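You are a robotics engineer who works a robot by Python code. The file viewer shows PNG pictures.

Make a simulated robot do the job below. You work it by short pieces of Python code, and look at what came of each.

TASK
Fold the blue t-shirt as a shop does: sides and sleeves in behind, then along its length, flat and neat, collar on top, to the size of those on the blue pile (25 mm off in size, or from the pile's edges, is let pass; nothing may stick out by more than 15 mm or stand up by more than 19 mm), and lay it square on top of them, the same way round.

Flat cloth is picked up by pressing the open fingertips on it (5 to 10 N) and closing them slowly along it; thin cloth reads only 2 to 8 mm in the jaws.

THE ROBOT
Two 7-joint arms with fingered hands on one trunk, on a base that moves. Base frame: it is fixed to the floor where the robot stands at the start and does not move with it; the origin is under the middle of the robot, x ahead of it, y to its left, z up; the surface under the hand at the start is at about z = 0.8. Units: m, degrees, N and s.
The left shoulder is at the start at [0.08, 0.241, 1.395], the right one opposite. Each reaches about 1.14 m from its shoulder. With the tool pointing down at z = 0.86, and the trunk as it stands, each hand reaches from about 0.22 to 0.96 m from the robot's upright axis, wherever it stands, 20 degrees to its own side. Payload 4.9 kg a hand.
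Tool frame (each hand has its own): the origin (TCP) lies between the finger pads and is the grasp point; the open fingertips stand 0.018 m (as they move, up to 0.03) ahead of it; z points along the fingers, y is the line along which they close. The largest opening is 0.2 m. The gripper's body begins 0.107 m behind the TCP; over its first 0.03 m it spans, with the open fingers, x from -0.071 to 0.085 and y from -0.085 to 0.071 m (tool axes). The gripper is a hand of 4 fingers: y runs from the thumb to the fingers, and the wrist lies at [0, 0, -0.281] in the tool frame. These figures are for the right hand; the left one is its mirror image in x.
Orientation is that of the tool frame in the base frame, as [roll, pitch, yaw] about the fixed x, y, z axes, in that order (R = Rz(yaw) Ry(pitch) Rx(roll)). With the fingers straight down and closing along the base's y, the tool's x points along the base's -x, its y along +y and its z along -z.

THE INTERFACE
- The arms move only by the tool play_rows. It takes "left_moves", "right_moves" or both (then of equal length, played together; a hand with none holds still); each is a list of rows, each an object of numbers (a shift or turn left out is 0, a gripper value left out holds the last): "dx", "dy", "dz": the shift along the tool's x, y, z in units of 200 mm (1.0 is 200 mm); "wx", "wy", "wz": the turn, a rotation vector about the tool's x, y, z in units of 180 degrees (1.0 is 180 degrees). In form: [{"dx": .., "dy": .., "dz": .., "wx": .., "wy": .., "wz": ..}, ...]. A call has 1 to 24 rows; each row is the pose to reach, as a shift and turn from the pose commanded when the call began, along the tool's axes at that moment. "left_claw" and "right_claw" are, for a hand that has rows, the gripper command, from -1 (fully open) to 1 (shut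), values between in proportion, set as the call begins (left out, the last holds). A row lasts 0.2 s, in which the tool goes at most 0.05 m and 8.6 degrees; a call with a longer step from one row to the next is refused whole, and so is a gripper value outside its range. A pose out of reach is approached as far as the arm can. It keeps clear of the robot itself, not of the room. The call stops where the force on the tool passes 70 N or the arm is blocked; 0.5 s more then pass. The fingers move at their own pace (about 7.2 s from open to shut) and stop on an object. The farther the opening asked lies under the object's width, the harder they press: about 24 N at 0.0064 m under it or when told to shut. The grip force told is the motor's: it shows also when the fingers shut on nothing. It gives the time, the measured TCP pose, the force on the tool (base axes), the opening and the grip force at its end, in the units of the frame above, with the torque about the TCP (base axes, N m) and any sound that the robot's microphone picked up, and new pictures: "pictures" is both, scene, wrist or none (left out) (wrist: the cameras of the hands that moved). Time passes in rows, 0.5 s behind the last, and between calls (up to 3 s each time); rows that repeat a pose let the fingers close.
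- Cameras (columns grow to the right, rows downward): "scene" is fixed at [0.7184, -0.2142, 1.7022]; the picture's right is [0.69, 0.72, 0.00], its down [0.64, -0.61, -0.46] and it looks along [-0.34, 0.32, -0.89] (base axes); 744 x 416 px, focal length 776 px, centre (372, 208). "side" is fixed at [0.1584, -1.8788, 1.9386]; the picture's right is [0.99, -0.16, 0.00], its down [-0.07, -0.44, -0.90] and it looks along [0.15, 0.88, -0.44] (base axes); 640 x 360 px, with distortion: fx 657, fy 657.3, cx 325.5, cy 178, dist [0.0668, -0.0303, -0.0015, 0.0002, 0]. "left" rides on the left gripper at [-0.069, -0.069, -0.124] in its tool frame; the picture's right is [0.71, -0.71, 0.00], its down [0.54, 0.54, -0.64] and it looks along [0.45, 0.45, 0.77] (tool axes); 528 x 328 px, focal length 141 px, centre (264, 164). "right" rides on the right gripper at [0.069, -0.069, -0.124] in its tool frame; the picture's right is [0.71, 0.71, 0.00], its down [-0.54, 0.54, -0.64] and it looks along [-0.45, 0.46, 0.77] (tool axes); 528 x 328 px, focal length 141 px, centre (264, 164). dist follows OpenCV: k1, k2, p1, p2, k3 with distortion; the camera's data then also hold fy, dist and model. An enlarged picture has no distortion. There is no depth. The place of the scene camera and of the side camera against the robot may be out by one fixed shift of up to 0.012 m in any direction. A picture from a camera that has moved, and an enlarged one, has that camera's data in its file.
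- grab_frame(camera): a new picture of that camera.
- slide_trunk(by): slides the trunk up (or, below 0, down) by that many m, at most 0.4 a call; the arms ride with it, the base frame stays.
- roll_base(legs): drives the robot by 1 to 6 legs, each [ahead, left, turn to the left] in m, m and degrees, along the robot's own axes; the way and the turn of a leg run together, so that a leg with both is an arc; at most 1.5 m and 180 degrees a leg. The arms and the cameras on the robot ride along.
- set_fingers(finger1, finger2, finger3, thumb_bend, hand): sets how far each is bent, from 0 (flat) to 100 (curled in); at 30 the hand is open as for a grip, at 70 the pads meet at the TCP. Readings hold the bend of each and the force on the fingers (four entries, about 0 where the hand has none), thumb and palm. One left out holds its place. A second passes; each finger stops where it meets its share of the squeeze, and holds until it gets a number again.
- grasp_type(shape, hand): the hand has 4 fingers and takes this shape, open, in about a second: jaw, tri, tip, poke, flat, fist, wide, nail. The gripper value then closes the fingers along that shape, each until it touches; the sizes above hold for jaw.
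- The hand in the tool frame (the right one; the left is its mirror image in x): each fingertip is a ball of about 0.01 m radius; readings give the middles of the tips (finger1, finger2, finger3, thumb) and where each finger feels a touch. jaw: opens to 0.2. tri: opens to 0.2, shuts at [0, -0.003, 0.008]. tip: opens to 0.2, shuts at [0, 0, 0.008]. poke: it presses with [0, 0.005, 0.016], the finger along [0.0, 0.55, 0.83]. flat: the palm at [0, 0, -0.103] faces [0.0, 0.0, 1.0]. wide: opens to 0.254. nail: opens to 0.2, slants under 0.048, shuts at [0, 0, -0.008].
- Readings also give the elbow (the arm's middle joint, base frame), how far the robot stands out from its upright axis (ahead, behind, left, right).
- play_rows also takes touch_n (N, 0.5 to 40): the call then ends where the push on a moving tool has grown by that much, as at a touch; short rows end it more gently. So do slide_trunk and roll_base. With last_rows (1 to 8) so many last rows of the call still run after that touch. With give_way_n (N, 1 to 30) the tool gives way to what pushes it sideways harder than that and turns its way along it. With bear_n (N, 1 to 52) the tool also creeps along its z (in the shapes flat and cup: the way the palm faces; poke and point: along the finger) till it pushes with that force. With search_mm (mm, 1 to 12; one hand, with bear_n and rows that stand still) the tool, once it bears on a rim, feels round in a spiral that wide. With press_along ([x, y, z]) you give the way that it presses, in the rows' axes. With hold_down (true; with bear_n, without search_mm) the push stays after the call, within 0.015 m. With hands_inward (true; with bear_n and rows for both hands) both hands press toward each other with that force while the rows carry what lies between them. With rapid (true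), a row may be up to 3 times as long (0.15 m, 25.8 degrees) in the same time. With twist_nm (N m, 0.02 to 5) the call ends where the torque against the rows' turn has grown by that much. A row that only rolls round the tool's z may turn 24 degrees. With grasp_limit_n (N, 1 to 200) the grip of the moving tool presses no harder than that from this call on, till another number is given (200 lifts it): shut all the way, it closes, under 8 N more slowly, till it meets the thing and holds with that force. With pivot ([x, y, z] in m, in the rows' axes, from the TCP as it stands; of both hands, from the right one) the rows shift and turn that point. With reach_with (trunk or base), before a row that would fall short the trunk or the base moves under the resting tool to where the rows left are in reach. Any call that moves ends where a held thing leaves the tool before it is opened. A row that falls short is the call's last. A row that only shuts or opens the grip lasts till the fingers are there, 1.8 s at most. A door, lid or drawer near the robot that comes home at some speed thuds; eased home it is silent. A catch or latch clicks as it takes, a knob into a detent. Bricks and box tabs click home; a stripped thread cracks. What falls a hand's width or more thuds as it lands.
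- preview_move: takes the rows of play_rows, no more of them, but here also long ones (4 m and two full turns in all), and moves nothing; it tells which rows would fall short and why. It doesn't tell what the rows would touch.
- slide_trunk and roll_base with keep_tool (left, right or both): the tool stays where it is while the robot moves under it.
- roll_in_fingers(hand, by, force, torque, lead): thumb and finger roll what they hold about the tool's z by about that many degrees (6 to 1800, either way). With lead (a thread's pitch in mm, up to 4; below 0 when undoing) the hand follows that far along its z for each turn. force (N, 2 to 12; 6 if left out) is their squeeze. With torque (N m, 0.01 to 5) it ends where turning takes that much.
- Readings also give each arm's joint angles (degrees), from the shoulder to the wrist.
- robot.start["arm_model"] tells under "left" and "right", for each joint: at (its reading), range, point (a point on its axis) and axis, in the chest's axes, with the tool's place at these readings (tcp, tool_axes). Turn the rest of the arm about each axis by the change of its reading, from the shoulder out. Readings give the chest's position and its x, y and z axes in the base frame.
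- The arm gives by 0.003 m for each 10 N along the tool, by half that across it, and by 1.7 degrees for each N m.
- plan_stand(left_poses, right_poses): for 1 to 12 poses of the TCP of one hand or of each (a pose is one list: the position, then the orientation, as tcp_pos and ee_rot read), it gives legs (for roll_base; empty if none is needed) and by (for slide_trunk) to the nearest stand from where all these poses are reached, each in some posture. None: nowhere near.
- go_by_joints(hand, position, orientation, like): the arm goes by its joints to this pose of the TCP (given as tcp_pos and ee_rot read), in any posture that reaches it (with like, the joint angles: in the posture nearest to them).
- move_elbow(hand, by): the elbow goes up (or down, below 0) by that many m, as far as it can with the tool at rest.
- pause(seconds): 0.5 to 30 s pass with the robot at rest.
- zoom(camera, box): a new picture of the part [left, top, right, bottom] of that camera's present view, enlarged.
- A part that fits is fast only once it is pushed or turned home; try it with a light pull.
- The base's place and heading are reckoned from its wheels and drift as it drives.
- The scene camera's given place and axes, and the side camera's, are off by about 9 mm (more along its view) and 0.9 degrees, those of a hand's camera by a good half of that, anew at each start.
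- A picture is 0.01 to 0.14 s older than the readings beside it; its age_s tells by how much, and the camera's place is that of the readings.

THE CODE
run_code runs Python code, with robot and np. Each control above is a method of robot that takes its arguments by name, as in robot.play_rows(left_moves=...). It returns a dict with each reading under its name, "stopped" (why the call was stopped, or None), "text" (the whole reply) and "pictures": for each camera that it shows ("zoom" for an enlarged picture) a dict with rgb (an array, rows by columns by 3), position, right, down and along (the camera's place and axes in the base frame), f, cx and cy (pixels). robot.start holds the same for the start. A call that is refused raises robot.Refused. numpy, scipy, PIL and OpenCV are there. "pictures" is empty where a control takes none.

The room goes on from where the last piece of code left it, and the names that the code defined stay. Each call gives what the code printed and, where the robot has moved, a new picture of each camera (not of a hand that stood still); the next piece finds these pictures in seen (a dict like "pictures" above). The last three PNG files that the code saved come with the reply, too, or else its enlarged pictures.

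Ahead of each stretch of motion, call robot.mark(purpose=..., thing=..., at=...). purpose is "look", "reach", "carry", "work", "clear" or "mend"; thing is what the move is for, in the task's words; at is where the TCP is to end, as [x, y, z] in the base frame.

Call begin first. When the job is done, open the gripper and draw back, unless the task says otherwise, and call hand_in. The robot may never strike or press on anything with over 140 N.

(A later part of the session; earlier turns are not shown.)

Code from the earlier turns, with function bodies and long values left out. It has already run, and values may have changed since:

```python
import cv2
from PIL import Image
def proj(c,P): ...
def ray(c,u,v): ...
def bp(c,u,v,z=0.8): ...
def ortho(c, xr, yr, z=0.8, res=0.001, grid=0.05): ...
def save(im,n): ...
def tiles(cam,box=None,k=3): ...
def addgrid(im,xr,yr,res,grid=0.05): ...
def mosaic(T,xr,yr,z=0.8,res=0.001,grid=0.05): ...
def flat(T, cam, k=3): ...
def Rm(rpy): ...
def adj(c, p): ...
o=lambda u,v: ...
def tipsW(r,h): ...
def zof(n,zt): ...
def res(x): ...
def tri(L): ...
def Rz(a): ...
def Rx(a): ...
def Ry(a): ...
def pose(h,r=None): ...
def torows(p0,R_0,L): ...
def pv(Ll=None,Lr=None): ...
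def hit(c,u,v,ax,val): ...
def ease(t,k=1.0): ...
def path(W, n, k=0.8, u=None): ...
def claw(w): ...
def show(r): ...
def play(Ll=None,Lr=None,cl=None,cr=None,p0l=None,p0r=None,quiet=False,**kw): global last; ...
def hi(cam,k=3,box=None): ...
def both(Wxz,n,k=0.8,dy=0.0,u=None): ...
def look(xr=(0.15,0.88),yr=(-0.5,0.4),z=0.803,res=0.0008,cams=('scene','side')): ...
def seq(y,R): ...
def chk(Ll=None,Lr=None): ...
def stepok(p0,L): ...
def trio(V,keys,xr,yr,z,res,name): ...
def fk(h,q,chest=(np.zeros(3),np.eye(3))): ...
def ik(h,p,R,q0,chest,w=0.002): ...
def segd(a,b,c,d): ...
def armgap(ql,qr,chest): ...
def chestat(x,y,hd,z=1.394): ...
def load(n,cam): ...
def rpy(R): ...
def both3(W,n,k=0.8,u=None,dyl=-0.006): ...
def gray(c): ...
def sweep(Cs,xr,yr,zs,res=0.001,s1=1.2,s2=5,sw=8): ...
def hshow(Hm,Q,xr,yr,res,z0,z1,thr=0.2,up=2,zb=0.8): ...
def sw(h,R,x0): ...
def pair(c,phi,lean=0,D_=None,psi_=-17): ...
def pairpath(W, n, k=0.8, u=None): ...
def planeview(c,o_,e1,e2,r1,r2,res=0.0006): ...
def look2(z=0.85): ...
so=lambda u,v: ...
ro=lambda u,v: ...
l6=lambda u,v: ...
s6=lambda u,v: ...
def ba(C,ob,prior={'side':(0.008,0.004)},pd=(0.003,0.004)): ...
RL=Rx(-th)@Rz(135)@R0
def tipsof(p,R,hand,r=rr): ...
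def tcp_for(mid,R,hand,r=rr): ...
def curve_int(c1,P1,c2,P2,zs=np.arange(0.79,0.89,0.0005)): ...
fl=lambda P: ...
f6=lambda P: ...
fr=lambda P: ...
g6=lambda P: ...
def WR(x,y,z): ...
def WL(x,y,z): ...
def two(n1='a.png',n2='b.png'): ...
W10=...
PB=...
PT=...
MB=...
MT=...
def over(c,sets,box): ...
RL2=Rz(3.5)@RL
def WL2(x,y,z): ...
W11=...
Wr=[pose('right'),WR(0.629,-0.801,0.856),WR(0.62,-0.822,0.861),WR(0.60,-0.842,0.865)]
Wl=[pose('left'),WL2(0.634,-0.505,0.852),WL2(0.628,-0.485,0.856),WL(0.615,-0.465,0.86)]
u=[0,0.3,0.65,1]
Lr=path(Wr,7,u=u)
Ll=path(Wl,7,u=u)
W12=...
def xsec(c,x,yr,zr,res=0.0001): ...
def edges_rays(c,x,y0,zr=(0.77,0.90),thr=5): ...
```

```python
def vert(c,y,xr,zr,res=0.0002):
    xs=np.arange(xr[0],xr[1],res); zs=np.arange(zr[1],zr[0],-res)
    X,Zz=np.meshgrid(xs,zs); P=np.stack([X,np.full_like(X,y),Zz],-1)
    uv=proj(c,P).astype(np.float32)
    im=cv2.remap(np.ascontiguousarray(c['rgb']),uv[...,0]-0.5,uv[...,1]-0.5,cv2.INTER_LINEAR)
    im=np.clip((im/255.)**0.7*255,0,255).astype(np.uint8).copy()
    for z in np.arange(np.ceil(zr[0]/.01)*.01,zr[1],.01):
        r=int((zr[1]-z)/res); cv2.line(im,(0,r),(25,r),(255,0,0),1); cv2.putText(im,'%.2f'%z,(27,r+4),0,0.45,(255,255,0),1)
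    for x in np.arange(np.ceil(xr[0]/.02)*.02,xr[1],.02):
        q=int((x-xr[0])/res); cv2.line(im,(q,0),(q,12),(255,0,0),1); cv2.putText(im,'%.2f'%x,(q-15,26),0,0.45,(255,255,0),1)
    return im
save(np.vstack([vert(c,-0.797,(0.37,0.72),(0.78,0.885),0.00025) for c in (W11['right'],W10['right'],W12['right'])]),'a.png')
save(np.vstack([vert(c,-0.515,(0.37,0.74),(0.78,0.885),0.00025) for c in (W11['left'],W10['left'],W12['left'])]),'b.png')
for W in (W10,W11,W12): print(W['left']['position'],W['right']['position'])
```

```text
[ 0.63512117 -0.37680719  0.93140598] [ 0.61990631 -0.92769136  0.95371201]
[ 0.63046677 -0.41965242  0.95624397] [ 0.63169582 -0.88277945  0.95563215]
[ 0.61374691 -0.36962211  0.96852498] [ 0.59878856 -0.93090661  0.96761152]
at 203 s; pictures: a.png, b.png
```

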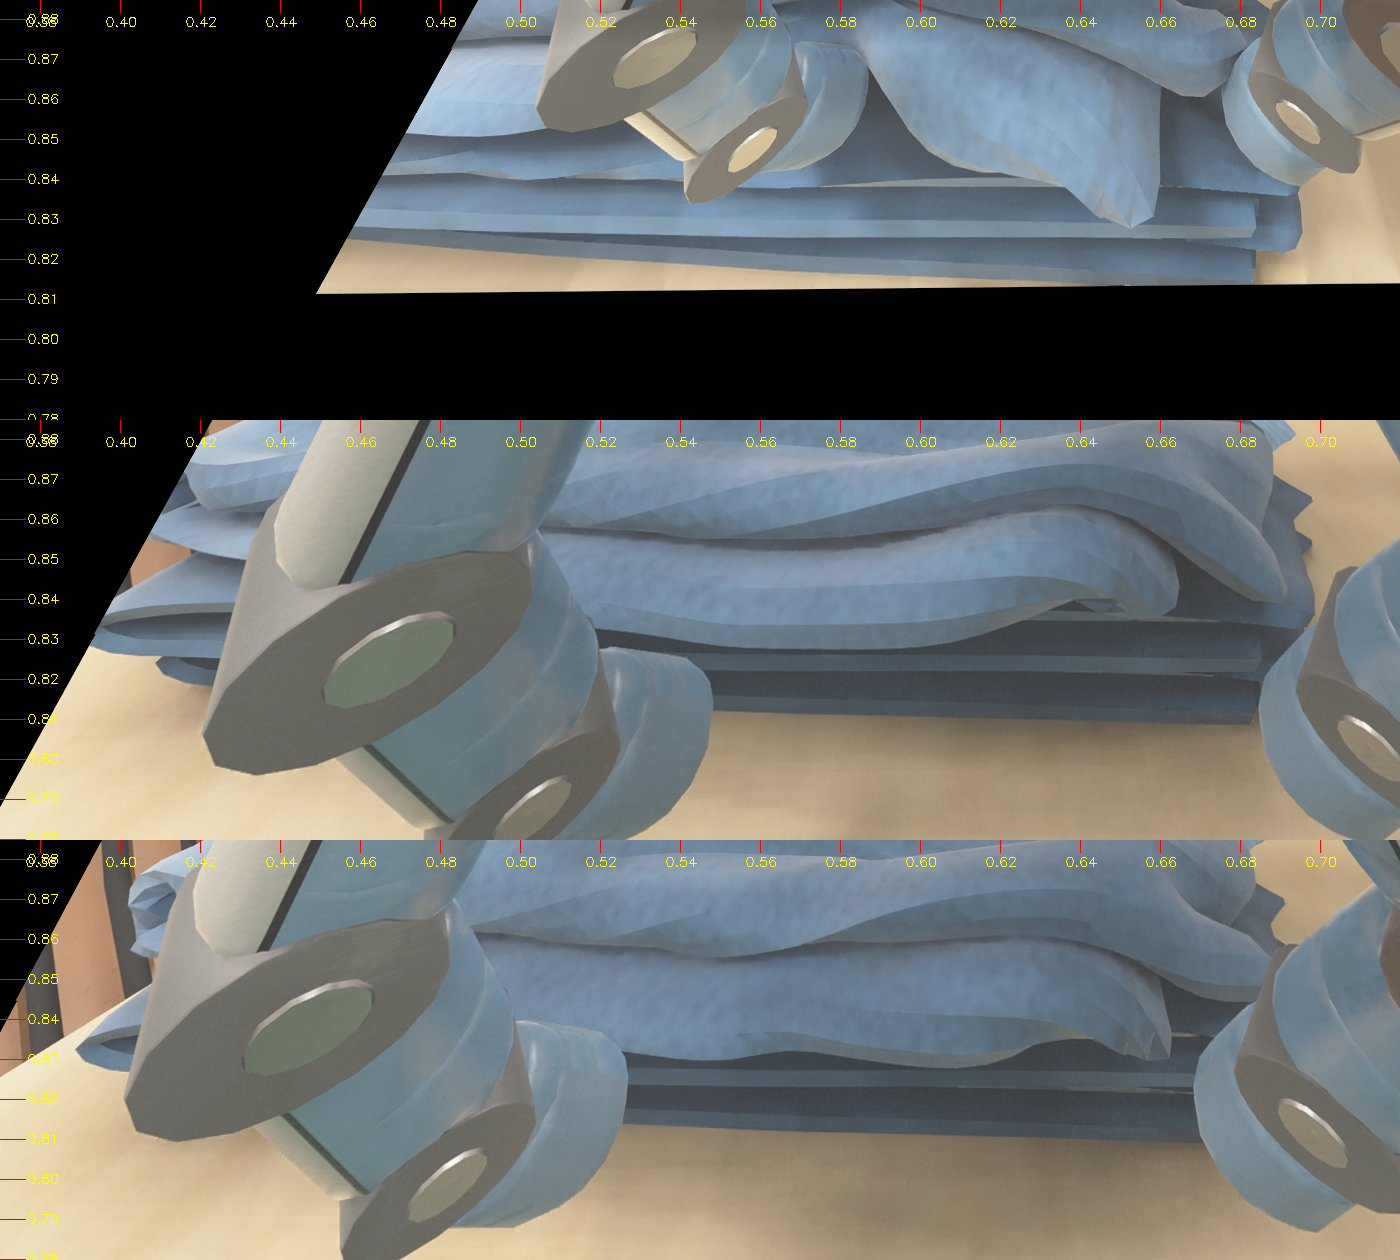

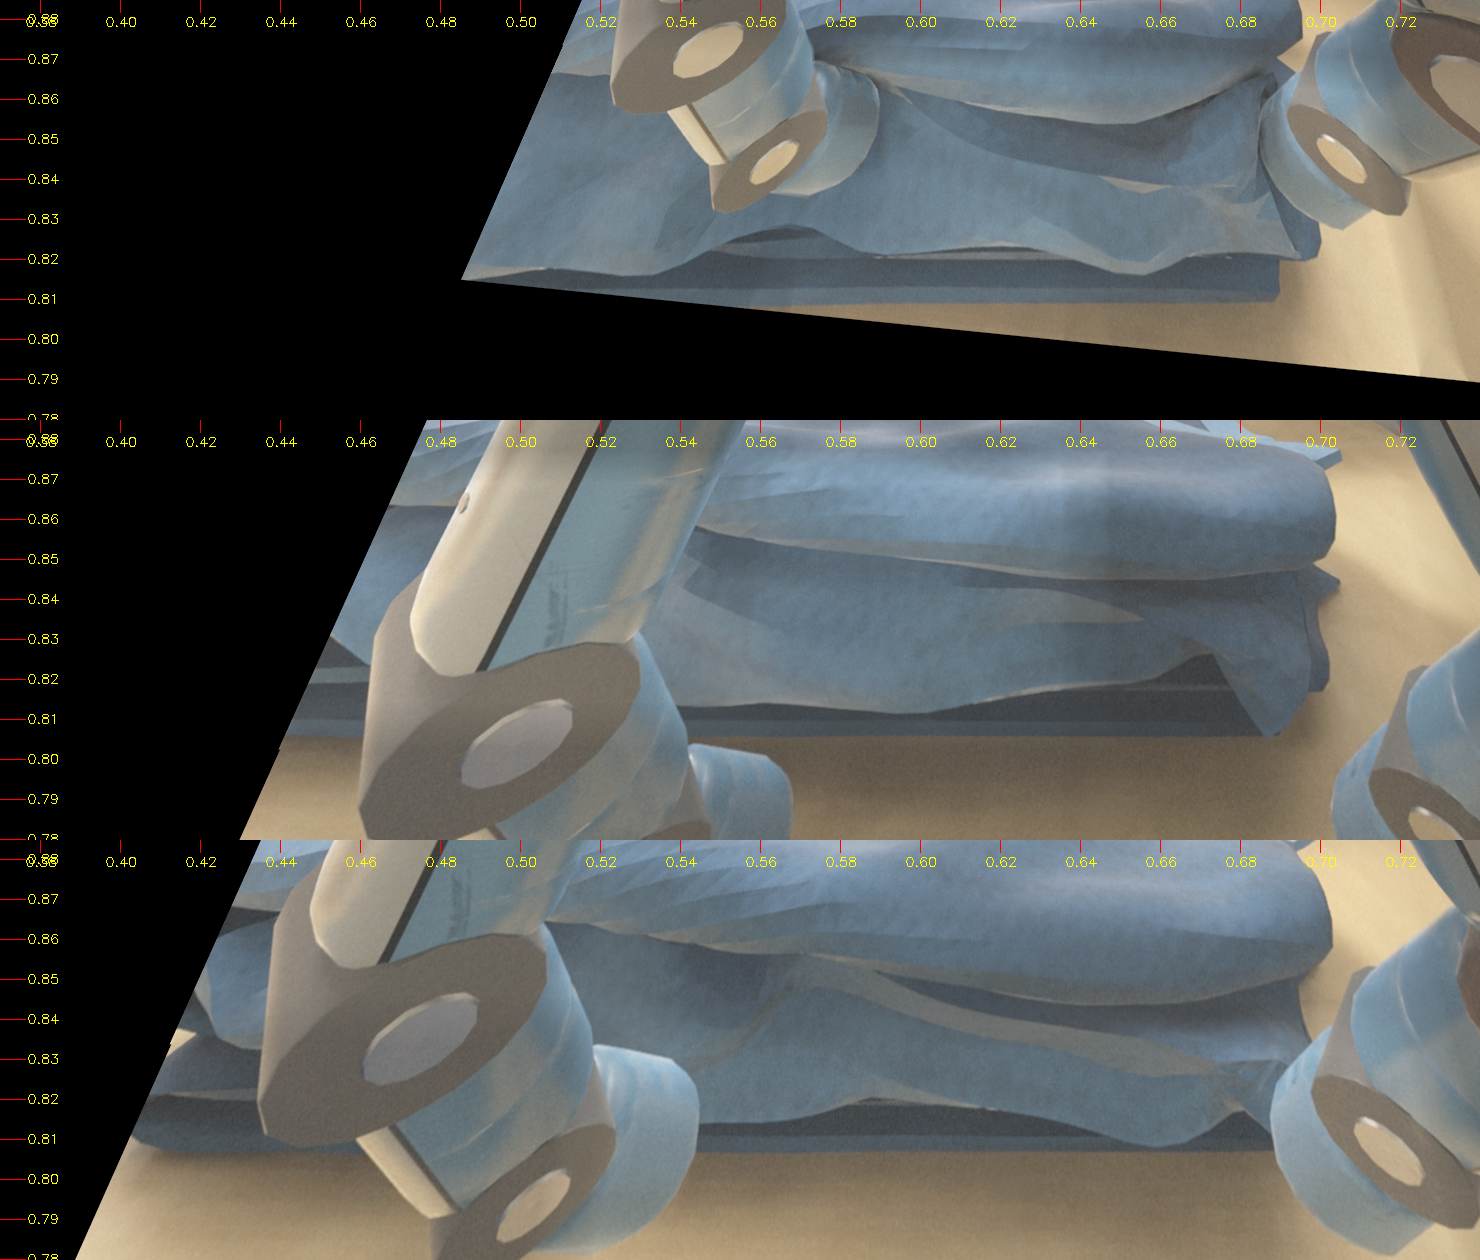

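```python
import os,glob
try:
    print(os.getcwd()); fs=sorted(glob.glob('/workdir/runs/start0/**/*',recursive=True)); print(len(fs)); print([os.path.basename(f) for f in fs][:400])
except Exception as e: print(e)
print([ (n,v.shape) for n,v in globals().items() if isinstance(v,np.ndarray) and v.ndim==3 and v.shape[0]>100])
```

```text
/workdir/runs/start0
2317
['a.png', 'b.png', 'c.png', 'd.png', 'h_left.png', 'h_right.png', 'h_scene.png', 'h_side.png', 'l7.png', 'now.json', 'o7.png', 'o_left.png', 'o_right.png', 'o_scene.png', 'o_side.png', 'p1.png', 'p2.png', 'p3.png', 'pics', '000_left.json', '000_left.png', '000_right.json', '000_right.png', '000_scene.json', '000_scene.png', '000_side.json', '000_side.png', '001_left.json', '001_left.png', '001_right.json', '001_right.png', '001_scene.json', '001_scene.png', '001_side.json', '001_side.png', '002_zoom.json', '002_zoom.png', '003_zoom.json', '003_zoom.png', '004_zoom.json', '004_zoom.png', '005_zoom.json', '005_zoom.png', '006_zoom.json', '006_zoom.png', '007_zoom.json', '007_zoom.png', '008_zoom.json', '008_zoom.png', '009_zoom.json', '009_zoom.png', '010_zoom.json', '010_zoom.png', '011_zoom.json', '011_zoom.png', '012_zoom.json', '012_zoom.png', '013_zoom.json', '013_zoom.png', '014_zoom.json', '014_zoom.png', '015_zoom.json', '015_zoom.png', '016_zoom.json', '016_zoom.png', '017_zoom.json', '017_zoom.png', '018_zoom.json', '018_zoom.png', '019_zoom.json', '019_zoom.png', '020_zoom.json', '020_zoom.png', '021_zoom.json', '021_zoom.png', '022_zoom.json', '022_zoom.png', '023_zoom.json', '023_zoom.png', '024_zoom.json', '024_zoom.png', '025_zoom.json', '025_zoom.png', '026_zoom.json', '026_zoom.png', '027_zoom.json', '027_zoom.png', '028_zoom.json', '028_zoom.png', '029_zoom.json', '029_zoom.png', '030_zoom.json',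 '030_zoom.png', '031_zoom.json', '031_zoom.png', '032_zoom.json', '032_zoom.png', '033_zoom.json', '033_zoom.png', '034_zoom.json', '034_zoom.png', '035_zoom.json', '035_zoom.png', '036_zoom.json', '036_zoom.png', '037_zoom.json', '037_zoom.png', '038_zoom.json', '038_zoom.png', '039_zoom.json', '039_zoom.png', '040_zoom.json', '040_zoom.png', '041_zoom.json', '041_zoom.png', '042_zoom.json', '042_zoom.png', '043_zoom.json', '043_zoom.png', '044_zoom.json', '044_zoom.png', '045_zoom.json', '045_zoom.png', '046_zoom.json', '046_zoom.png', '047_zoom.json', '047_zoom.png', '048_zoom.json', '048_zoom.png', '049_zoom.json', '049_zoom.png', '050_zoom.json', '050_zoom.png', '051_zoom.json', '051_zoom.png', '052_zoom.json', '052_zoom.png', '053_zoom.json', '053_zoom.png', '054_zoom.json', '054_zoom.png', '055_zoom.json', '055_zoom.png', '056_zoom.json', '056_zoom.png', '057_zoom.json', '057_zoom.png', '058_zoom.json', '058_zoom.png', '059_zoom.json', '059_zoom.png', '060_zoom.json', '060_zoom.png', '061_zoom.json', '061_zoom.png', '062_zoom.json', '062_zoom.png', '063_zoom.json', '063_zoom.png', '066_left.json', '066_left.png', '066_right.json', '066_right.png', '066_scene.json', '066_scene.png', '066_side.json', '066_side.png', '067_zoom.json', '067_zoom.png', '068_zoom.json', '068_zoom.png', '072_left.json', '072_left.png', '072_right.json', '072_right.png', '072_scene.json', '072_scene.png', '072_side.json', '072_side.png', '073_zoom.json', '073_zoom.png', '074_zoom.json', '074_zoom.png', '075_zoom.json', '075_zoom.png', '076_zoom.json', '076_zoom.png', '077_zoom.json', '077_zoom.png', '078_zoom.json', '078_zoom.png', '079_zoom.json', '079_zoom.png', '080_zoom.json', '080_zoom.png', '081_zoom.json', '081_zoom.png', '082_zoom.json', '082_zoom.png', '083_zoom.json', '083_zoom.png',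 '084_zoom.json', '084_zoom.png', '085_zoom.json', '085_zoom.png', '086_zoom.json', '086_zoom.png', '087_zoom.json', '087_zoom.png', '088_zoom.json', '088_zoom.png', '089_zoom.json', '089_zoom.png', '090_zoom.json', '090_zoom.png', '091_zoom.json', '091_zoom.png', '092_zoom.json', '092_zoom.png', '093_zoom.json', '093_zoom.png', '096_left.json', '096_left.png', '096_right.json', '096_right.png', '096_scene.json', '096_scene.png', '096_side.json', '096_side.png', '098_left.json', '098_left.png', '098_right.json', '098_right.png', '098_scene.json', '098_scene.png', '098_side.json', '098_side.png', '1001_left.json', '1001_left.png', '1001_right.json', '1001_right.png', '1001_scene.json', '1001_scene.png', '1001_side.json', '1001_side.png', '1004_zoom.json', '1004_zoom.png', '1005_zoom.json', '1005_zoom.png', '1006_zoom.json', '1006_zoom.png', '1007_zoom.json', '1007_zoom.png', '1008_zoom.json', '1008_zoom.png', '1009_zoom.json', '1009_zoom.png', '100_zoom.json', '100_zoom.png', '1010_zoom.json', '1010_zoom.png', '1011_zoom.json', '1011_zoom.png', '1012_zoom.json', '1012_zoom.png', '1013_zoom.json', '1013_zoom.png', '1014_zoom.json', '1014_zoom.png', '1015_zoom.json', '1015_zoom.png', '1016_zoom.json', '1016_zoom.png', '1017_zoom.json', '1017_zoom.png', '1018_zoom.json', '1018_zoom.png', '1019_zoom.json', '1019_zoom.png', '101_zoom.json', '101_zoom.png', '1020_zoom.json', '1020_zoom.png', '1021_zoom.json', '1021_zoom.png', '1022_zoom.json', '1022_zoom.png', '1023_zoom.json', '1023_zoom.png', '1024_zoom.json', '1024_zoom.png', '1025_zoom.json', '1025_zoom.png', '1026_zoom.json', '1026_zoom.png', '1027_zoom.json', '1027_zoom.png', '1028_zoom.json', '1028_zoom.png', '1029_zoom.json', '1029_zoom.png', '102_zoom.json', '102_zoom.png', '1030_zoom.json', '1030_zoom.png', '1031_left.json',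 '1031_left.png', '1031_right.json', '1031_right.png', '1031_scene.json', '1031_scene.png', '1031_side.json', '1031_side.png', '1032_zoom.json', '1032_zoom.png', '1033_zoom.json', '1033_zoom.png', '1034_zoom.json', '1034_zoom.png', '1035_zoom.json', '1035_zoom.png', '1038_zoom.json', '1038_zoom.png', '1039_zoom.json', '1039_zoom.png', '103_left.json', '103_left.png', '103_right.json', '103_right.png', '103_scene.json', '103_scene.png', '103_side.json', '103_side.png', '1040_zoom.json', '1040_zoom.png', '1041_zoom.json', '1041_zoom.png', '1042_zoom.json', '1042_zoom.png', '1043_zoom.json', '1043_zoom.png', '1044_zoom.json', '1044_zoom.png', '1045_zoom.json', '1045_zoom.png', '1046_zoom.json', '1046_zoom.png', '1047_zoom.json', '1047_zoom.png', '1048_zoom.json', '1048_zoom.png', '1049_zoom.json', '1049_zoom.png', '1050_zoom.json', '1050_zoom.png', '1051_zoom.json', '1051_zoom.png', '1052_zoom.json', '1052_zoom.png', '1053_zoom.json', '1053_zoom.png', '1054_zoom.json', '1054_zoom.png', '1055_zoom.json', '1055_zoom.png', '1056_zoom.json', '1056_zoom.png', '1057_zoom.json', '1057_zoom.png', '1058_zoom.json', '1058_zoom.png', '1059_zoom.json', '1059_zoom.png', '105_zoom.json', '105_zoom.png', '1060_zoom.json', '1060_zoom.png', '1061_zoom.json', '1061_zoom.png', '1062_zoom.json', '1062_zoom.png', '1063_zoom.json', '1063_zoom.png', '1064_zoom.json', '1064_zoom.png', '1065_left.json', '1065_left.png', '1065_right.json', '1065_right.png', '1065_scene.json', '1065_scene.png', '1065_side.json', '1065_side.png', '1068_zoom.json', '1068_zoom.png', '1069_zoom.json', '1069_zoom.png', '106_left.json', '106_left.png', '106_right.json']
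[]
at 203 s; pictures: none, as the robot has not moved
```

View /workdir/runs/start0

```text
508M	/workdir/runs/start0
1.5M	/workdir/runs/start0/a.png
1.6M	/workdir/runs/start0/b.png
500K	/workdir/runs/start0/c.png
1.2M	/workdir/runs/start0/d.png
1.9M	/workdir/runs/start0/h_left.png
1.6M	/workdir/runs/start0/h_right.png
1.4M	/workdir/runs/start0/h_scene.png
400K	/workdir/runs/start0/h_side.png
1.5M	/workdir/runs/start0/l7.png
4.0K	/workdir/runs/start0/now.json
1.6M	/workdir/runs/start0/o7.png
632K	/workdir/runs/start0/o_left.png
672K	/workdir/runs/start0/o_right.png
408K	/workdir/runs/start0/o_scene.png
564K	/workdir/runs/start0/o_side.png
344K	/workdir/runs/start0/p1.png
640K	/workdir/runs/start0/p2.png
724K	/workdir/runs/start0/p3.png
317M	/workdir/runs/start0/pics
4.0K	/workdir/runs/start0/pics/000_left.json
276K	/workdir/runs/start0/pics/000_left.png
4.0K	/workdir/runs/start0/pics/000_right.json
244K	/workdir/runs/start0/pics/000_right.png
4.0K	/workdir/runs/start0/pics/000_scene.json
464K	/workdir/runs/start0/pics/000_scene.png
4.0K	/workdir/runs/start0/pics/000_side.json
344K	/workdir/runs/start0/pics/000_side.png
4.0K	/workdir/runs/start0/pics/001_left.json
276K	/workdir/runs/start0/pics/001_left.png
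4.0K	/workdir/runs/start0/pics/001_right.json
244K	/workdir/runs/start0/pics/001_right.png
4.0K	/workdir/runs/start0/pics/001_scene.json
464K	/workdir/runs/start0/pics/001_scene.png
4.0K	/workdir/runs/start0/pics/001_side.json
344K	/workdir/runs/start0/pics/001_side.png
4.0K	/workdir/runs/start0/pics/002_zoom.json
356K	/workdir/runs/start0/pics/002_zoom.png
4.0K	/workdir/runs/start0/pics/003_zoom.json
320K	/workdir/runs/start0/pics/003_zoom.png
4.0K	/workdir/runs/start0/pics/004_zoom.json
356K	/workdir/runs/start0/pics/004_zoom.png
4.0K	/workdir/runs/start0/pics/005_zoom.json
384K	/workdir/runs/start0/pics/005_zoom.png
4.0K	/workdir/runs/start0/pics/006_zoom.json
300K	/workdir/runs/start0/pics/006_zoom.png
4.0K	/workdir/runs/start0/pics/007_zoom.json
240K	/workdir/runs/start0/pics/007_zoom.png
4.0K	/workdir/runs/start0/pics/008_zoom.json
220K	/workdir/runs/start0/pics/008_zoom.png
4.0K	/workdir/runs/start0/pics/009_zoom.json
224K	/workdir/runs/start0/pics/009_zoom.png
4.0K	/workdir/runs/start0/pics/010_zoom.json
216K	/workdir/runs/start0/pics/010_zoom.png
4.0K	/workdir/runs/start0/pics/011_zoom.json
216K	/workdir/runs/start0/pics/011_zoom.png
4.0K	/workdir/runs/start0/pics/012_zoom.json
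240K	/workdir/runs/start0/pics/012_zoom.png
4.0K	/workdir/runs/start0/pics/013_zoom.json
240K	/workdir/runs/start0/pics/013_zoom.png
4.0K	/workdir/runs/start0/pics/014_zoom.json
228K	/workdir/runs/start0/pics/014_zoom.png
4.0K	/workdir/runs/start0/pics/015_zoom.json
220K	/workdir/runs/start0/pics/015_zoom.png
4.0K	/workdir/runs/start0/pics/016_zoom.json
236K	/workdir/runs/start0/pics/016_zoom.png
4.0K	/workdir/runs/start0/pics/017_zoom.json
236K	/workdir/runs/start0/pics/017_zoom.png
4.0K	/workdir/runs/start0/pics/018_zoom.json
228K	/workdir/runs/start0/pics/018_zoom.png
4.0K	/workdir/runs/start0/pics/019_zoom.json
208K	/workdir/runs/start0/pics/019_zoom.png
4.0K	/workdir/runs/start0/pics/020_zoom.json
220K	/workdir/runs/start0/pics/020_zoom.png
4.0K	/workdir/runs/start0/pics/021_zoom.json
228K	/workdir/runs/start0/pics/021_zoom.png
4.0K	/workdir/runs/start0/pics/022_zoom.json
212K	/workdir/runs/start0/pics/022_zoom.png
4.0K	/workdir/runs/start0/pics/023_zoom.json
216K	/workdir/runs/start0/pics/023_zoom.png
4.0K	/workdir/runs/start0/pics/024_zoom.json
248K	/workdir/runs/start0/pics/024_zoom.png
4.0K	/workdir/runs/start0/pics/025_zoom.json
252K	/workdir/runs/start0/pics/025_zoom.png
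4.0K	/workdir/runs/start0/pics/026_zoom.json
248K	/workdir/runs/start0/pics/026_zoom.png
4.0K	/workdir/runs/start0/pics/027_zoom.json
248K	/workdir/runs/start0/pics/027_zoom.png
4.0K	/workdir/runs/start0/pics/028_zoom.json
256K	/workdir/runs/start0/pics/028_zoom.png
4.0K	/workdir/runs/start0/pics/029_zoom.json
256K	/workdir/runs/start0/pics/029_zoom.png
4.0K	/workdir/runs/start0/pics/030_zoom.json
252K	/workdir/runs/start0/pics/030_zoom.png
4.0K	/workdir/runs/start0/pics/031_zoom.json
252K	/workdir/runs/start0/pics/031_zoom.png
4.0K	/workdir/runs/start0/pics/032_zoom.json
268K	/workdir/runs/start0/pics/032_zoom.png
4.0K	/workdir/runs/start0/pics/033_zoom.json
264K	/workdir/runs/start0/pics/033_zoom.png
4.0K	/workdir/runs/start0/pics/034_zoom.json
260K	/workdir/runs/start0/pics/034_zoom.png
4.0K	/workdir/runs/start0/pics/035_zoom.json
252K	/workdir/runs/start0/pics/035_zoom.png
4.0K	/workdir/runs/start0/pics/036_zoom.json
264K	/workdir/runs/start0/pics/036_zoom.png
4.0K	/workdir/runs/start0/pics/037_zoom.json
268K	/workdir/runs/start0/pics/037_zoom.png
4.0K	/workdir/runs/start0/pics/038_zoom.json
276K	/workdir/runs/start0/pics/038_zoom.png
4.0K	/workdir/runs/start0/pics/039_zoom.json
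276K	/workdir/runs/start0/pics/039_zoom.png
4.0K	/workdir/runs/start0/pics/040_zoom.json
340K	/workdir/runs/start0/pics/040_zoom.png
4.0K	/workdir/runs/start0/pics/041_zoom.json
340K	/workdir/runs/start0/pics/041_zoom.png
4.0K	/workdir/runs/start0/pics/042_zoom.json
336K	/workdir/runs/start0/pics/042_zoom.png
4.0K	/workdir/runs/start0/pics/043_zoom.json
316K	/workdir/runs/start0/pics/043_zoom.png
4.0K	/workdir/runs/start0/pics/044_zoom.json
328K	/workdir/runs/start0/pics/044_zoom.png
4.0K	/workdir/runs/start0/pics/045_zoom.json
320K	/workdir/runs/start0/pics/045_zoom.png
4.0K	/workdir/runs/start0/pics/046_zoom.json
348K	/workdir/runs/start0/pics/046_zoom.png
4.0K	/workdir/runs/start0/pics/047_zoom.json
348K	/workdir/runs/start0/pics/047_zoom.png
4.0K	/workdir/runs/start0/pics/048_zoom.json
324K	/workdir/runs/start0/pics/048_zoom.png
4.0K	/workdir/runs/start0/pics/049_zoom.json
312K	/workdir/runs/start0/pics/049_zoom.png
4.0K	/workdir/runs/start0/pics/050_zoom.json
284K	/workdir/runs/start0/pics/050_zoom.png
4.0K	/workdir/runs/start0/pics/051_zoom.json
316K	/workdir/runs/start0/pics/051_zoom.png
4.0K	/workdir/runs/start0/pics/052_zoom.json
320K	/workdir/runs/start0/pics/052_zoom.png
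4.0K	/workdir/runs/start0/pics/053_zoom.json
308K	/workdir/runs/start0/pics/053_zoom.png
4.0K	/workdir/runs/start0/pics/054_zoom.json
308K	/workdir/runs/start0/pics/054_zoom.png
4.0K	/workdir/runs/start0/pics/055_zoom.json
420K	/workdir/runs/start0/pics/055_zoom.png
4.0K	/workdir/runs/start0/pics/056_zoom.json
412K	/workdir/runs/start0/pics/056_zoom.png
4.0K	/workdir/runs/start0/pics/057_zoom.json
404K	/workdir/runs/start0/pics/057_zoom.png
4.0K	/workdir/runs/start0/pics/058_zoom.json
408K	/workdir/runs/start0/pics/058_zoom.png
4.0K	/workdir/runs/start0/pics/059_zoom.json
412K	/workdir/runs/start0/pics/059_zoom.png
4.0K	/workdir/runs/start0/pics/060_zoom.json
408K	/workdir/runs/start0/pics/060_zoom.png
4.0K	/workdir/runs/start0/pics/061_zoom.json
396K	/workdir/runs/start0/pics/061_zoom.png
4.0K	/workdir/runs/start0/pics/062_zoom.json
396K	/workdir/runs/start0/pics/062_zoom.png
4.0K	/workdir/runs/start0/pics/063_zoom.json
384K	/workdir/runs/start0/pics/063_zoom.png
4.0K	/workdir/runs/start0/pics/066_left.json
280K	/workdir/runs/start0/pics/066_left.png
4.0K	/workdir/runs/start0/pics/066_right.json
244K	/workdir/runs/start0/pics/066_right.png
4.0K	/workdir/runs/start0/pics/066_scene.json
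460K	/workdir/runs/start0/pics/066_scene.png
4.0K	/workdir/runs/start0/pics/066_side.json
344K	/workdir/runs/start0/pics/066_side.png
4.0K	/workdir/runs/start0/pics/067_zoom.json
272K	/workdir/runs/start0/pics/067_zoom.png
4.0K	/workdir/runs/start0/pics/068_zoom.json
344K	/workdir/runs/start0/pics/068_zoom.png
4.0K	/workdir/runs/start0/pics/072_left.json
268K	/workdir/runs/start0/pics/072_left.png
4.0K	/workdir/runs/start0/pics/072_right.json
256K	/workdir/runs/start0/pics/072_right.png
4.0K	/workdir/runs/start0/pics/072_scene.json
464K	/workdir/runs/start0/pics/072_scene.png
4.0K	/workdir/runs/start0/pics/072_side.json
340K	/workdir/runs/start0/pics/072_side.png
4.0K	/workdir/runs/start0/pics/073_zoom.json
216K	/workdir/runs/start0/pics/073_zoom.png
< truncated lines 183-2136 >
4.0K	/workdir/runs/start0/pics/915_zoom.json
228K	/workdir/runs/start0/pics/915_zoom.png
4.0K	/workdir/runs/start0/pics/916_zoom.json
220K	/workdir/runs/start0/pics/916_zoom.png
4.0K	/workdir/runs/start0/pics/917_zoom.json
204K	/workdir/runs/start0/pics/917_zoom.png
4.0K	/workdir/runs/start0/pics/918_zoom.json
204K	/workdir/runs/start0/pics/918_zoom.png
4.0K	/workdir/runs/start0/pics/919_zoom.json
236K	/workdir/runs/start0/pics/919_zoom.png
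4.0K	/workdir/runs/start0/pics/920_zoom.json
240K	/workdir/runs/start0/pics/920_zoom.png
4.0K	/workdir/runs/start0/pics/921_zoom.json
232K	/workdir/runs/start0/pics/921_zoom.png
4.0K	/workdir/runs/start0/pics/922_zoom.json
224K	/workdir/runs/start0/pics/922_zoom.png
4.0K	/workdir/runs/start0/pics/923_left.json
268K	/workdir/runs/start0/pics/923_left.png
4.0K	/workdir/runs/start0/pics/923_right.json
252K	/workdir/runs/start0/pics/923_right.png
4.0K	/workdir/runs/start0/pics/923_scene.json
396K	/workdir/runs/start0/pics/923_scene.png
4.0K	/workdir/runs/start0/pics/923_side.json
344K	/workdir/runs/start0/pics/923_side.png
4.0K	/workdir/runs/start0/pics/924_zoom.json
252K	/workdir/runs/start0/pics/924_zoom.png
4.0K	/workdir/runs/start0/pics/925_zoom.json
256K	/workdir/runs/start0/pics/925_zoom.png
4.0K	/workdir/runs/start0/pics/926_zoom.json
256K	/workdir/runs/start0/pics/926_zoom.png
4.0K	/workdir/runs/start0/pics/927_zoom.json
248K	/workdir/runs/start0/pics/927_zoom.png
4.0K	/workdir/runs/start0/pics/928_zoom.json
248K	/workdir/runs/start0/pics/928_zoom.png
4.0K	/workdir/runs/start0/pics/929_zoom.json
268K	/workdir/runs/start0/pics/929_zoom.png
4.0K	/workdir/runs/start0/pics/930_zoom.json
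252K	/workdir/runs/start0/pics/930_zoom.png
4.0K	/workdir/runs/start0/pics/931_zoom.json
252K	/workdir/runs/start0/pics/931_zoom.png
4.0K	/workdir/runs/start0/pics/932_zoom.json
264K	/workdir/runs/start0/pics/932_zoom.png
4.0K	/workdir/runs/start0/pics/933_zoom.json
252K	/workdir/runs/start0/pics/933_zoom.png
4.0K	/workdir/runs/start0/pics/934_zoom.json
252K	/workdir/runs/start0/pics/934_zoom.png
4.0K	/workdir/runs/start0/pics/935_zoom.json
248K	/workdir/runs/start0/pics/935_zoom.png
4.0K	/workdir/runs/start0/pics/936_zoom.json
212K	/workdir/runs/start0/pics/936_zoom.png
4.0K	/workdir/runs/start0/pics/937_zoom.json
220K	/workdir/runs/start0/pics/937_zoom.png
4.0K	/workdir/runs/start0/pics/938_zoom.json
208K	/workdir/runs/start0/pics/938_zoom.png
4.0K	/workdir/runs/start0/pics/939_zoom.json
212K	/workdir/runs/start0/pics/939_zoom.png
4.0K	/workdir/runs/start0/pics/940_zoom.json
220K	/workdir/runs/start0/pics/940_zoom.png
4.0K	/workdir/runs/start0/pics/941_zoom.json
232K	/workdir/runs/start0/pics/941_zoom.png
4.0K	/workdir/runs/start0/pics/942_zoom.json
200K	/workdir/runs/start0/pics/942_zoom.png
4.0K	/workdir/runs/start0/pics/943_zoom.json
212K	/workdir/runs/start0/pics/943_zoom.png
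4.0K	/workdir/runs/start0/pics/944_zoom.json
236K	/workdir/runs/start0/pics/944_zoom.png
4.0K	/workdir/runs/start0/pics/945_zoom.json
212K	/workdir/runs/start0/pics/945_zoom.png
4.0K	/workdir/runs/start0/pics/946_zoom.json
212K	/workdir/runs/start0/pics/946_zoom.png
4.0K	/workdir/runs/start0/pics/947_zoom.json
224K	/workdir/runs/start0/pics/947_zoom.png
4.0K	/workdir/runs/start0/pics/948_zoom.json
216K	/workdir/runs/start0/pics/948_zoom.png
4.0K	/workdir/runs/start0/pics/949_zoom.json
220K	/workdir/runs/start0/pics/949_zoom.png
4.0K	/workdir/runs/start0/pics/950_zoom.json
212K	/workdir/runs/start0/pics/950_zoom.png
4.0K	/workdir/runs/start0/pics/952_zoom.json
256K	/workdir/runs/start0/pics/952_zoom.png
4.0K	/workdir/runs/start0/pics/953_zoom.json
256K	/workdir/runs/start0/pics/953_zoom.png
4.0K	/workdir/runs/start0/pics/954_zoom.json
256K	/workdir/runs/start0/pics/954_zoom.png
4.0K	/workdir/runs/start0/pics/955_zoom.json
252K	/workdir/runs/start0/pics/955_zoom.png
4.0K	/workdir/runs/start0/pics/956_zoom.json
248K	/workdir/runs/start0/pics/956_zoom.png
4.0K	/workdir/runs/start0/pics/957_zoom.json
264K	/workdir/runs/start0/pics/957_zoom.png
4.0K	/workdir/runs/start0/pics/958_zoom.json
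252K	/workdir/runs/start0/pics/958_zoom.png
4.0K	/workdir/runs/start0/pics/959_zoom.json
252K	/workdir/runs/start0/pics/959_zoom.png
4.0K	/workdir/runs/start0/pics/960_zoom.json
264K	/workdir/runs/start0/pics/960_zoom.png
4.0K	/workdir/runs/start0/pics/961_zoom.json
252K	/workdir/runs/start0/pics/961_zoom.png
4.0K	/workdir/runs/start0/pics/962_zoom.json
252K	/workdir/runs/start0/pics/962_zoom.png
4.0K	/workdir/runs/start0/pics/963_zoom.json
248K	/workdir/runs/start0/pics/963_zoom.png
4.0K	/workdir/runs/start0/pics/964_zoom.json
216K	/workdir/runs/start0/pics/964_zoom.png
4.0K	/workdir/runs/start0/pics/965_zoom.json
220K	/workdir/runs/start0/pics/965_zoom.png
4.0K	/workdir/runs/start0/pics/966_zoom.json
212K	/workdir/runs/start0/pics/966_zoom.png
4.0K	/workdir/runs/start0/pics/967_zoom.json
216K	/workdir/runs/start0/pics/967_zoom.png
4.0K	/workdir/runs/start0/pics/968_zoom.json
216K	/workdir/runs/start0/pics/968_zoom.png
4.0K	/workdir/runs/start0/pics/969_zoom.json
232K	/workdir/runs/start0/pics/969_zoom.png
4.0K	/workdir/runs/start0/pics/970_zoom.json
204K	/workdir/runs/start0/pics/970_zoom.png
4.0K	/workdir/runs/start0/pics/971_zoom.json
208K	/workdir/runs/start0/pics/971_zoom.png
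4.0K	/workdir/runs/start0/pics/972_zoom.json
232K	/workdir/runs/start0/pics/972_zoom.png
4.0K	/workdir/runs/start0/pics/973_zoom.json
216K	/workdir/runs/start0/pics/973_zoom.png
4.0K	/workdir/runs/start0/pics/974_zoom.json
208K	/workdir/runs/start0/pics/974_zoom.png
4.0K	/workdir/runs/start0/pics/975_zoom.json
224K	/workdir/runs/start0/pics/975_zoom.png
4.0K	/workdir/runs/start0/pics/976_zoom.json
212K	/workdir/runs/start0/pics/976_zoom.png
4.0K	/workdir/runs/start0/pics/977_zoom.json
216K	/workdir/runs/start0/pics/977_zoom.png
4.0K	/workdir/runs/start0/pics/978_zoom.json
212K	/workdir/runs/start0/pics/978_zoom.png
4.0K	/workdir/runs/start0/pics/979_left.json
268K	/workdir/runs/start0/pics/979_left.png
4.0K	/workdir/runs/start0/pics/979_right.json
252K	/workdir/runs/start0/pics/979_right.png
4.0K	/workdir/runs/start0/pics/979_scene.json
400K	/workdir/runs/start0/pics/979_scene.png
4.0K	/workdir/runs/start0/pics/979_side.json
344K	/workdir/runs/start0/pics/979_side.png
4.0K	/workdir/runs/start0/pics/980_zoom.json
252K	/workdir/runs/start0/pics/980_zoom.png
4.0K	/workdir/runs/start0/pics/981_zoom.json
260K	/workdir/runs/start0/pics/981_zoom.png
4.0K	/workdir/runs/start0/pics/982_zoom.json
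264K	/workdir/runs/start0/pics/982_zoom.png
4.0K	/workdir/runs/start0/pics/983_zoom.json
268K	/workdir/runs/start0/pics/983_zoom.png
4.0K	/workdir/runs/start0/pics/984_zoom.json
252K	/workdir/runs/start0/pics/984_zoom.png
4.0K	/workdir/runs/start0/pics/985_zoom.json
260K	/workdir/runs/start0/pics/985_zoom.png
4.0K	/workdir/runs/start0/pics/986_zoom.json
256K	/workdir/runs/start0/pics/986_zoom.png
4.0K	/workdir/runs/start0/pics/987_zoom.json
256K	/workdir/runs/start0/pics/987_zoom.png
4.0K	/workdir/runs/start0/pics/988_zoom.json
248K	/workdir/runs/start0/pics/988_zoom.png
4.0K	/workdir/runs/start0/pics/989_zoom.json
252K	/workdir/runs/start0/pics/989_zoom.png
4.0K	/workdir/runs/start0/pics/990_zoom.json
252K	/workdir/runs/start0/pics/990_zoom.png
4.0K	/workdir/runs/start0/pics/991_zoom.json
264K	/workdir/runs/start0/pics/991_zoom.png
4.0K	/workdir/runs/start0/pics/992_zoom.json
252K	/workdir/runs/start0/pics/992_zoom.png
4.0K	/workdir/runs/start0/pics/993_zoom.json
252K	/workdir/runs/start0/pics/993_zoom.png
4.0K	/workdir/runs/start0/pics/994_zoom.json
252K	/workdir/runs/start0/pics/994_zoom.png
4.0K	/workdir/runs/start0/pics/995_zoom.json
264K	/workdir/runs/start0/pics/995_zoom.png
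4.0K	/workdir/runs/start0/pics/996_zoom.json
248K	/workdir/runs/start0/pics/996_zoom.png
4.0K	/workdir/runs/start0/pics/997_zoom.json
252K	/workdir/runs/start0/pics/997_zoom.png
4.0K	/workdir/runs/start0/pics/998_zoom.json
252K	/workdir/runs/start0/pics/998_zoom.png
4.0K	/workdir/runs/start0/pics/999_zoom.json
248K	/workdir/runs/start0/pics/999_zoom.png
0	/workdir/runs/start0/printed.txt
1.4M	/workdir/runs/start0/r7.png
```

```python
fs=sorted(glob.glob('pics/*_scene.png'),key=lambda f:int(os.path.basename(f).split('_')[0]))
print(len(fs))
ims=[]
for f in fs:
    im=cv2.resize(np.array(Image.open(f).convert('RGB')),(310,173),interpolation=cv2.INTER_AREA); cv2.putText(im,os.path.basename(f).split('_')[0],(3,15),0,0.55,(255,0,0),2); ims.append(im)
ims=ims[6:54]
while len(ims)%6: ims.append(np.zeros_like(ims[0]))
save(np.vstack([np.hstack(ims[i:i+6]) for i in range(0,len(ims),6)]),'a.png')
```

```text
50
at 203 s; pictures: a.png
```

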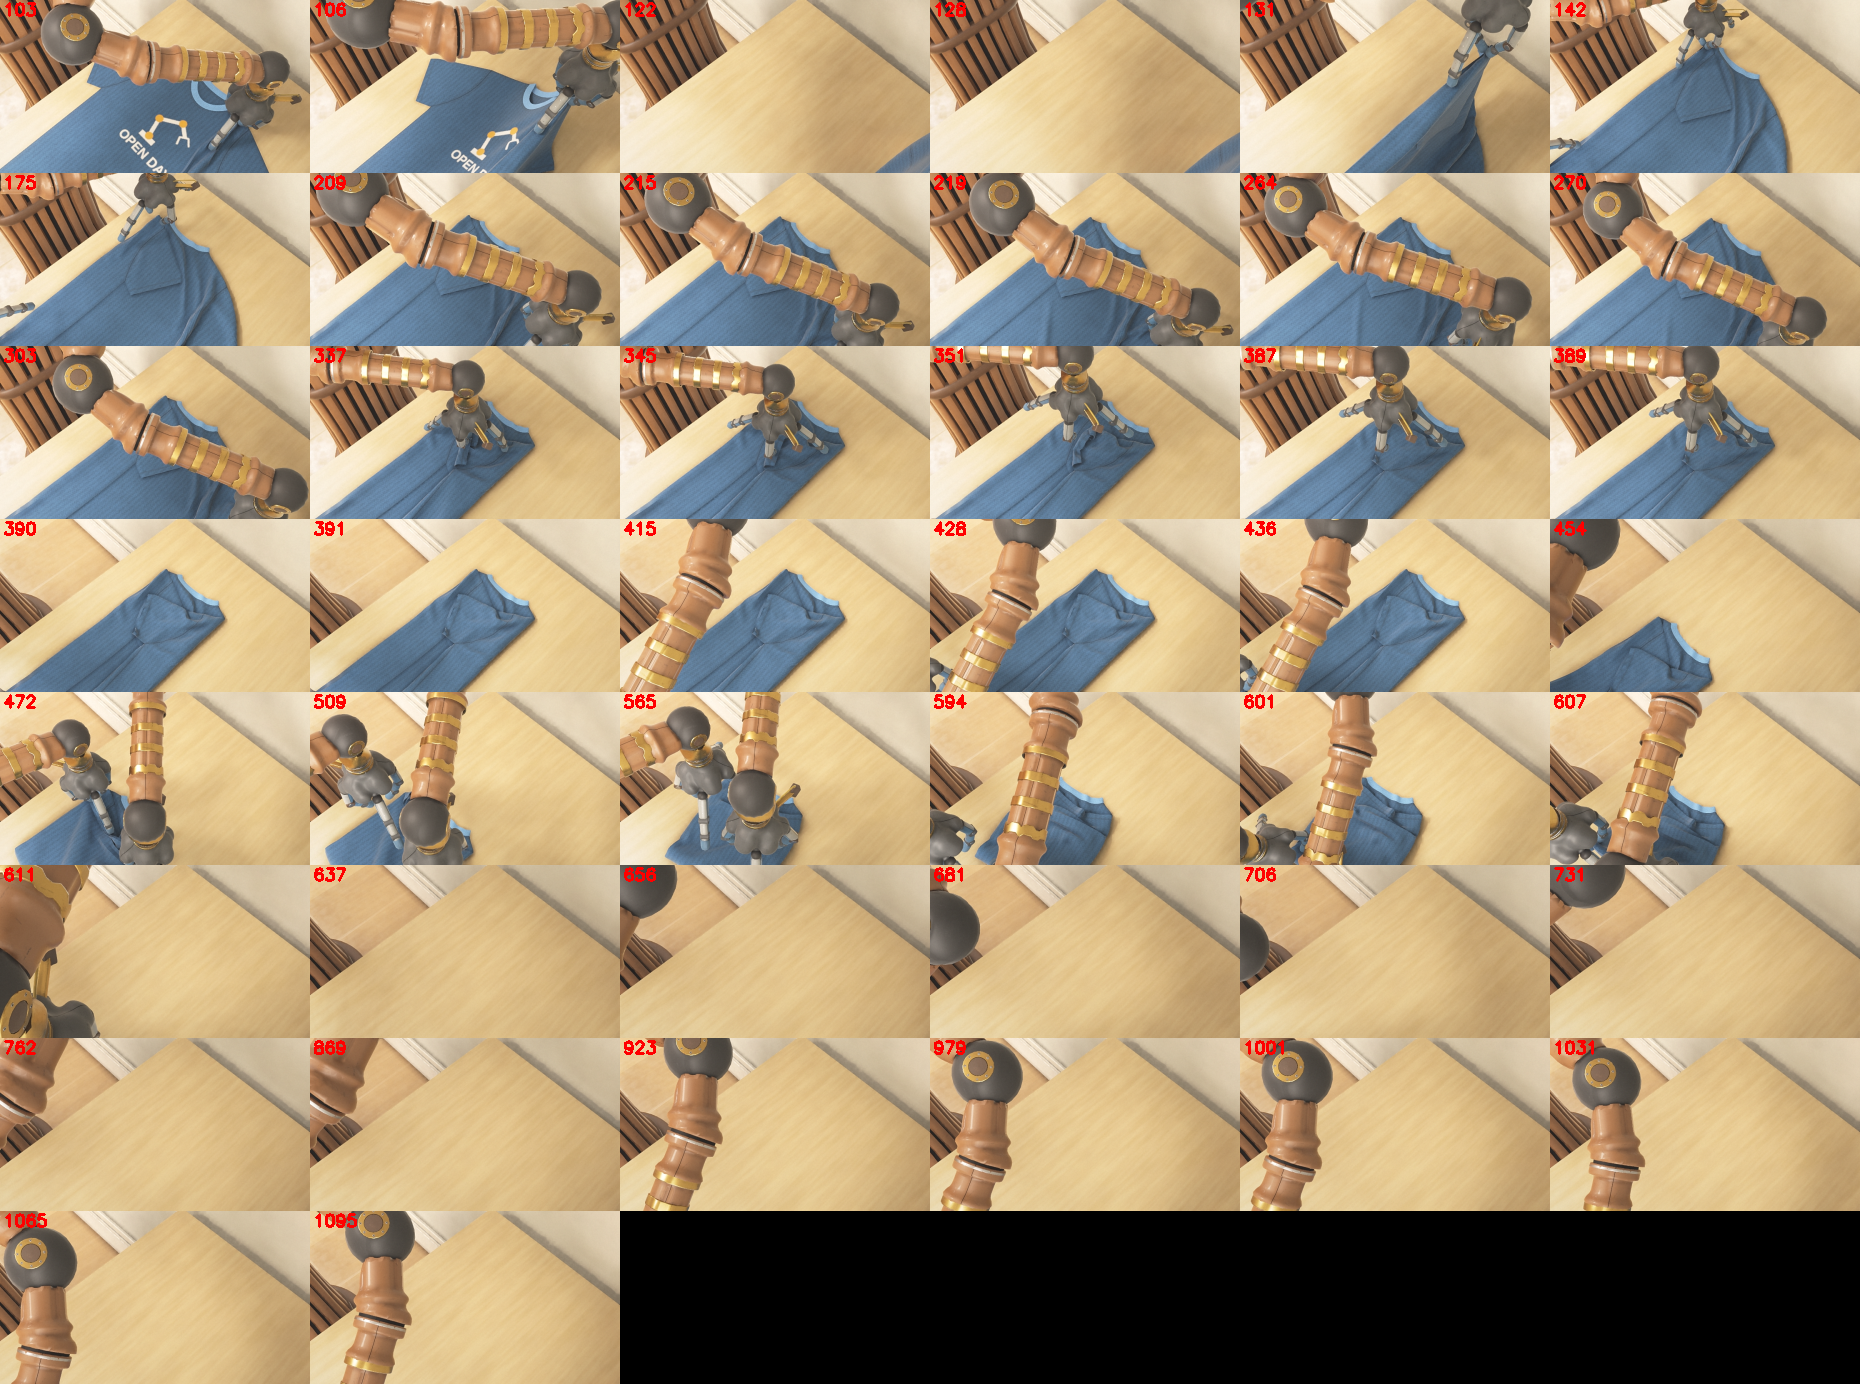

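```python
def ld(n,k=2): 
    im=np.array(Image.open('pics/%s.png'%n).convert('RGB')); return cv2.resize(im,None,fx=k,fy=k,interpolation=cv2.INTER_CUBIC)
save(ld('391_scene',2),'a.png')
save(np.vstack([np.hstack([ld('391_left',1.7),ld('391_right',1.7)]),np.hstack([ld('415_left',1.7),ld('415_right',1.7)])]),'b.png')
save(np.vstack([np.hstack([ld('565_left',1.7),ld('565_right',1.7)]),np.hstack([ld('594_left',1.7),ld('594_right',1.7)])]),'c.png')
```

```text
at 203 s; pictures: a.png, b.png, c.png
```

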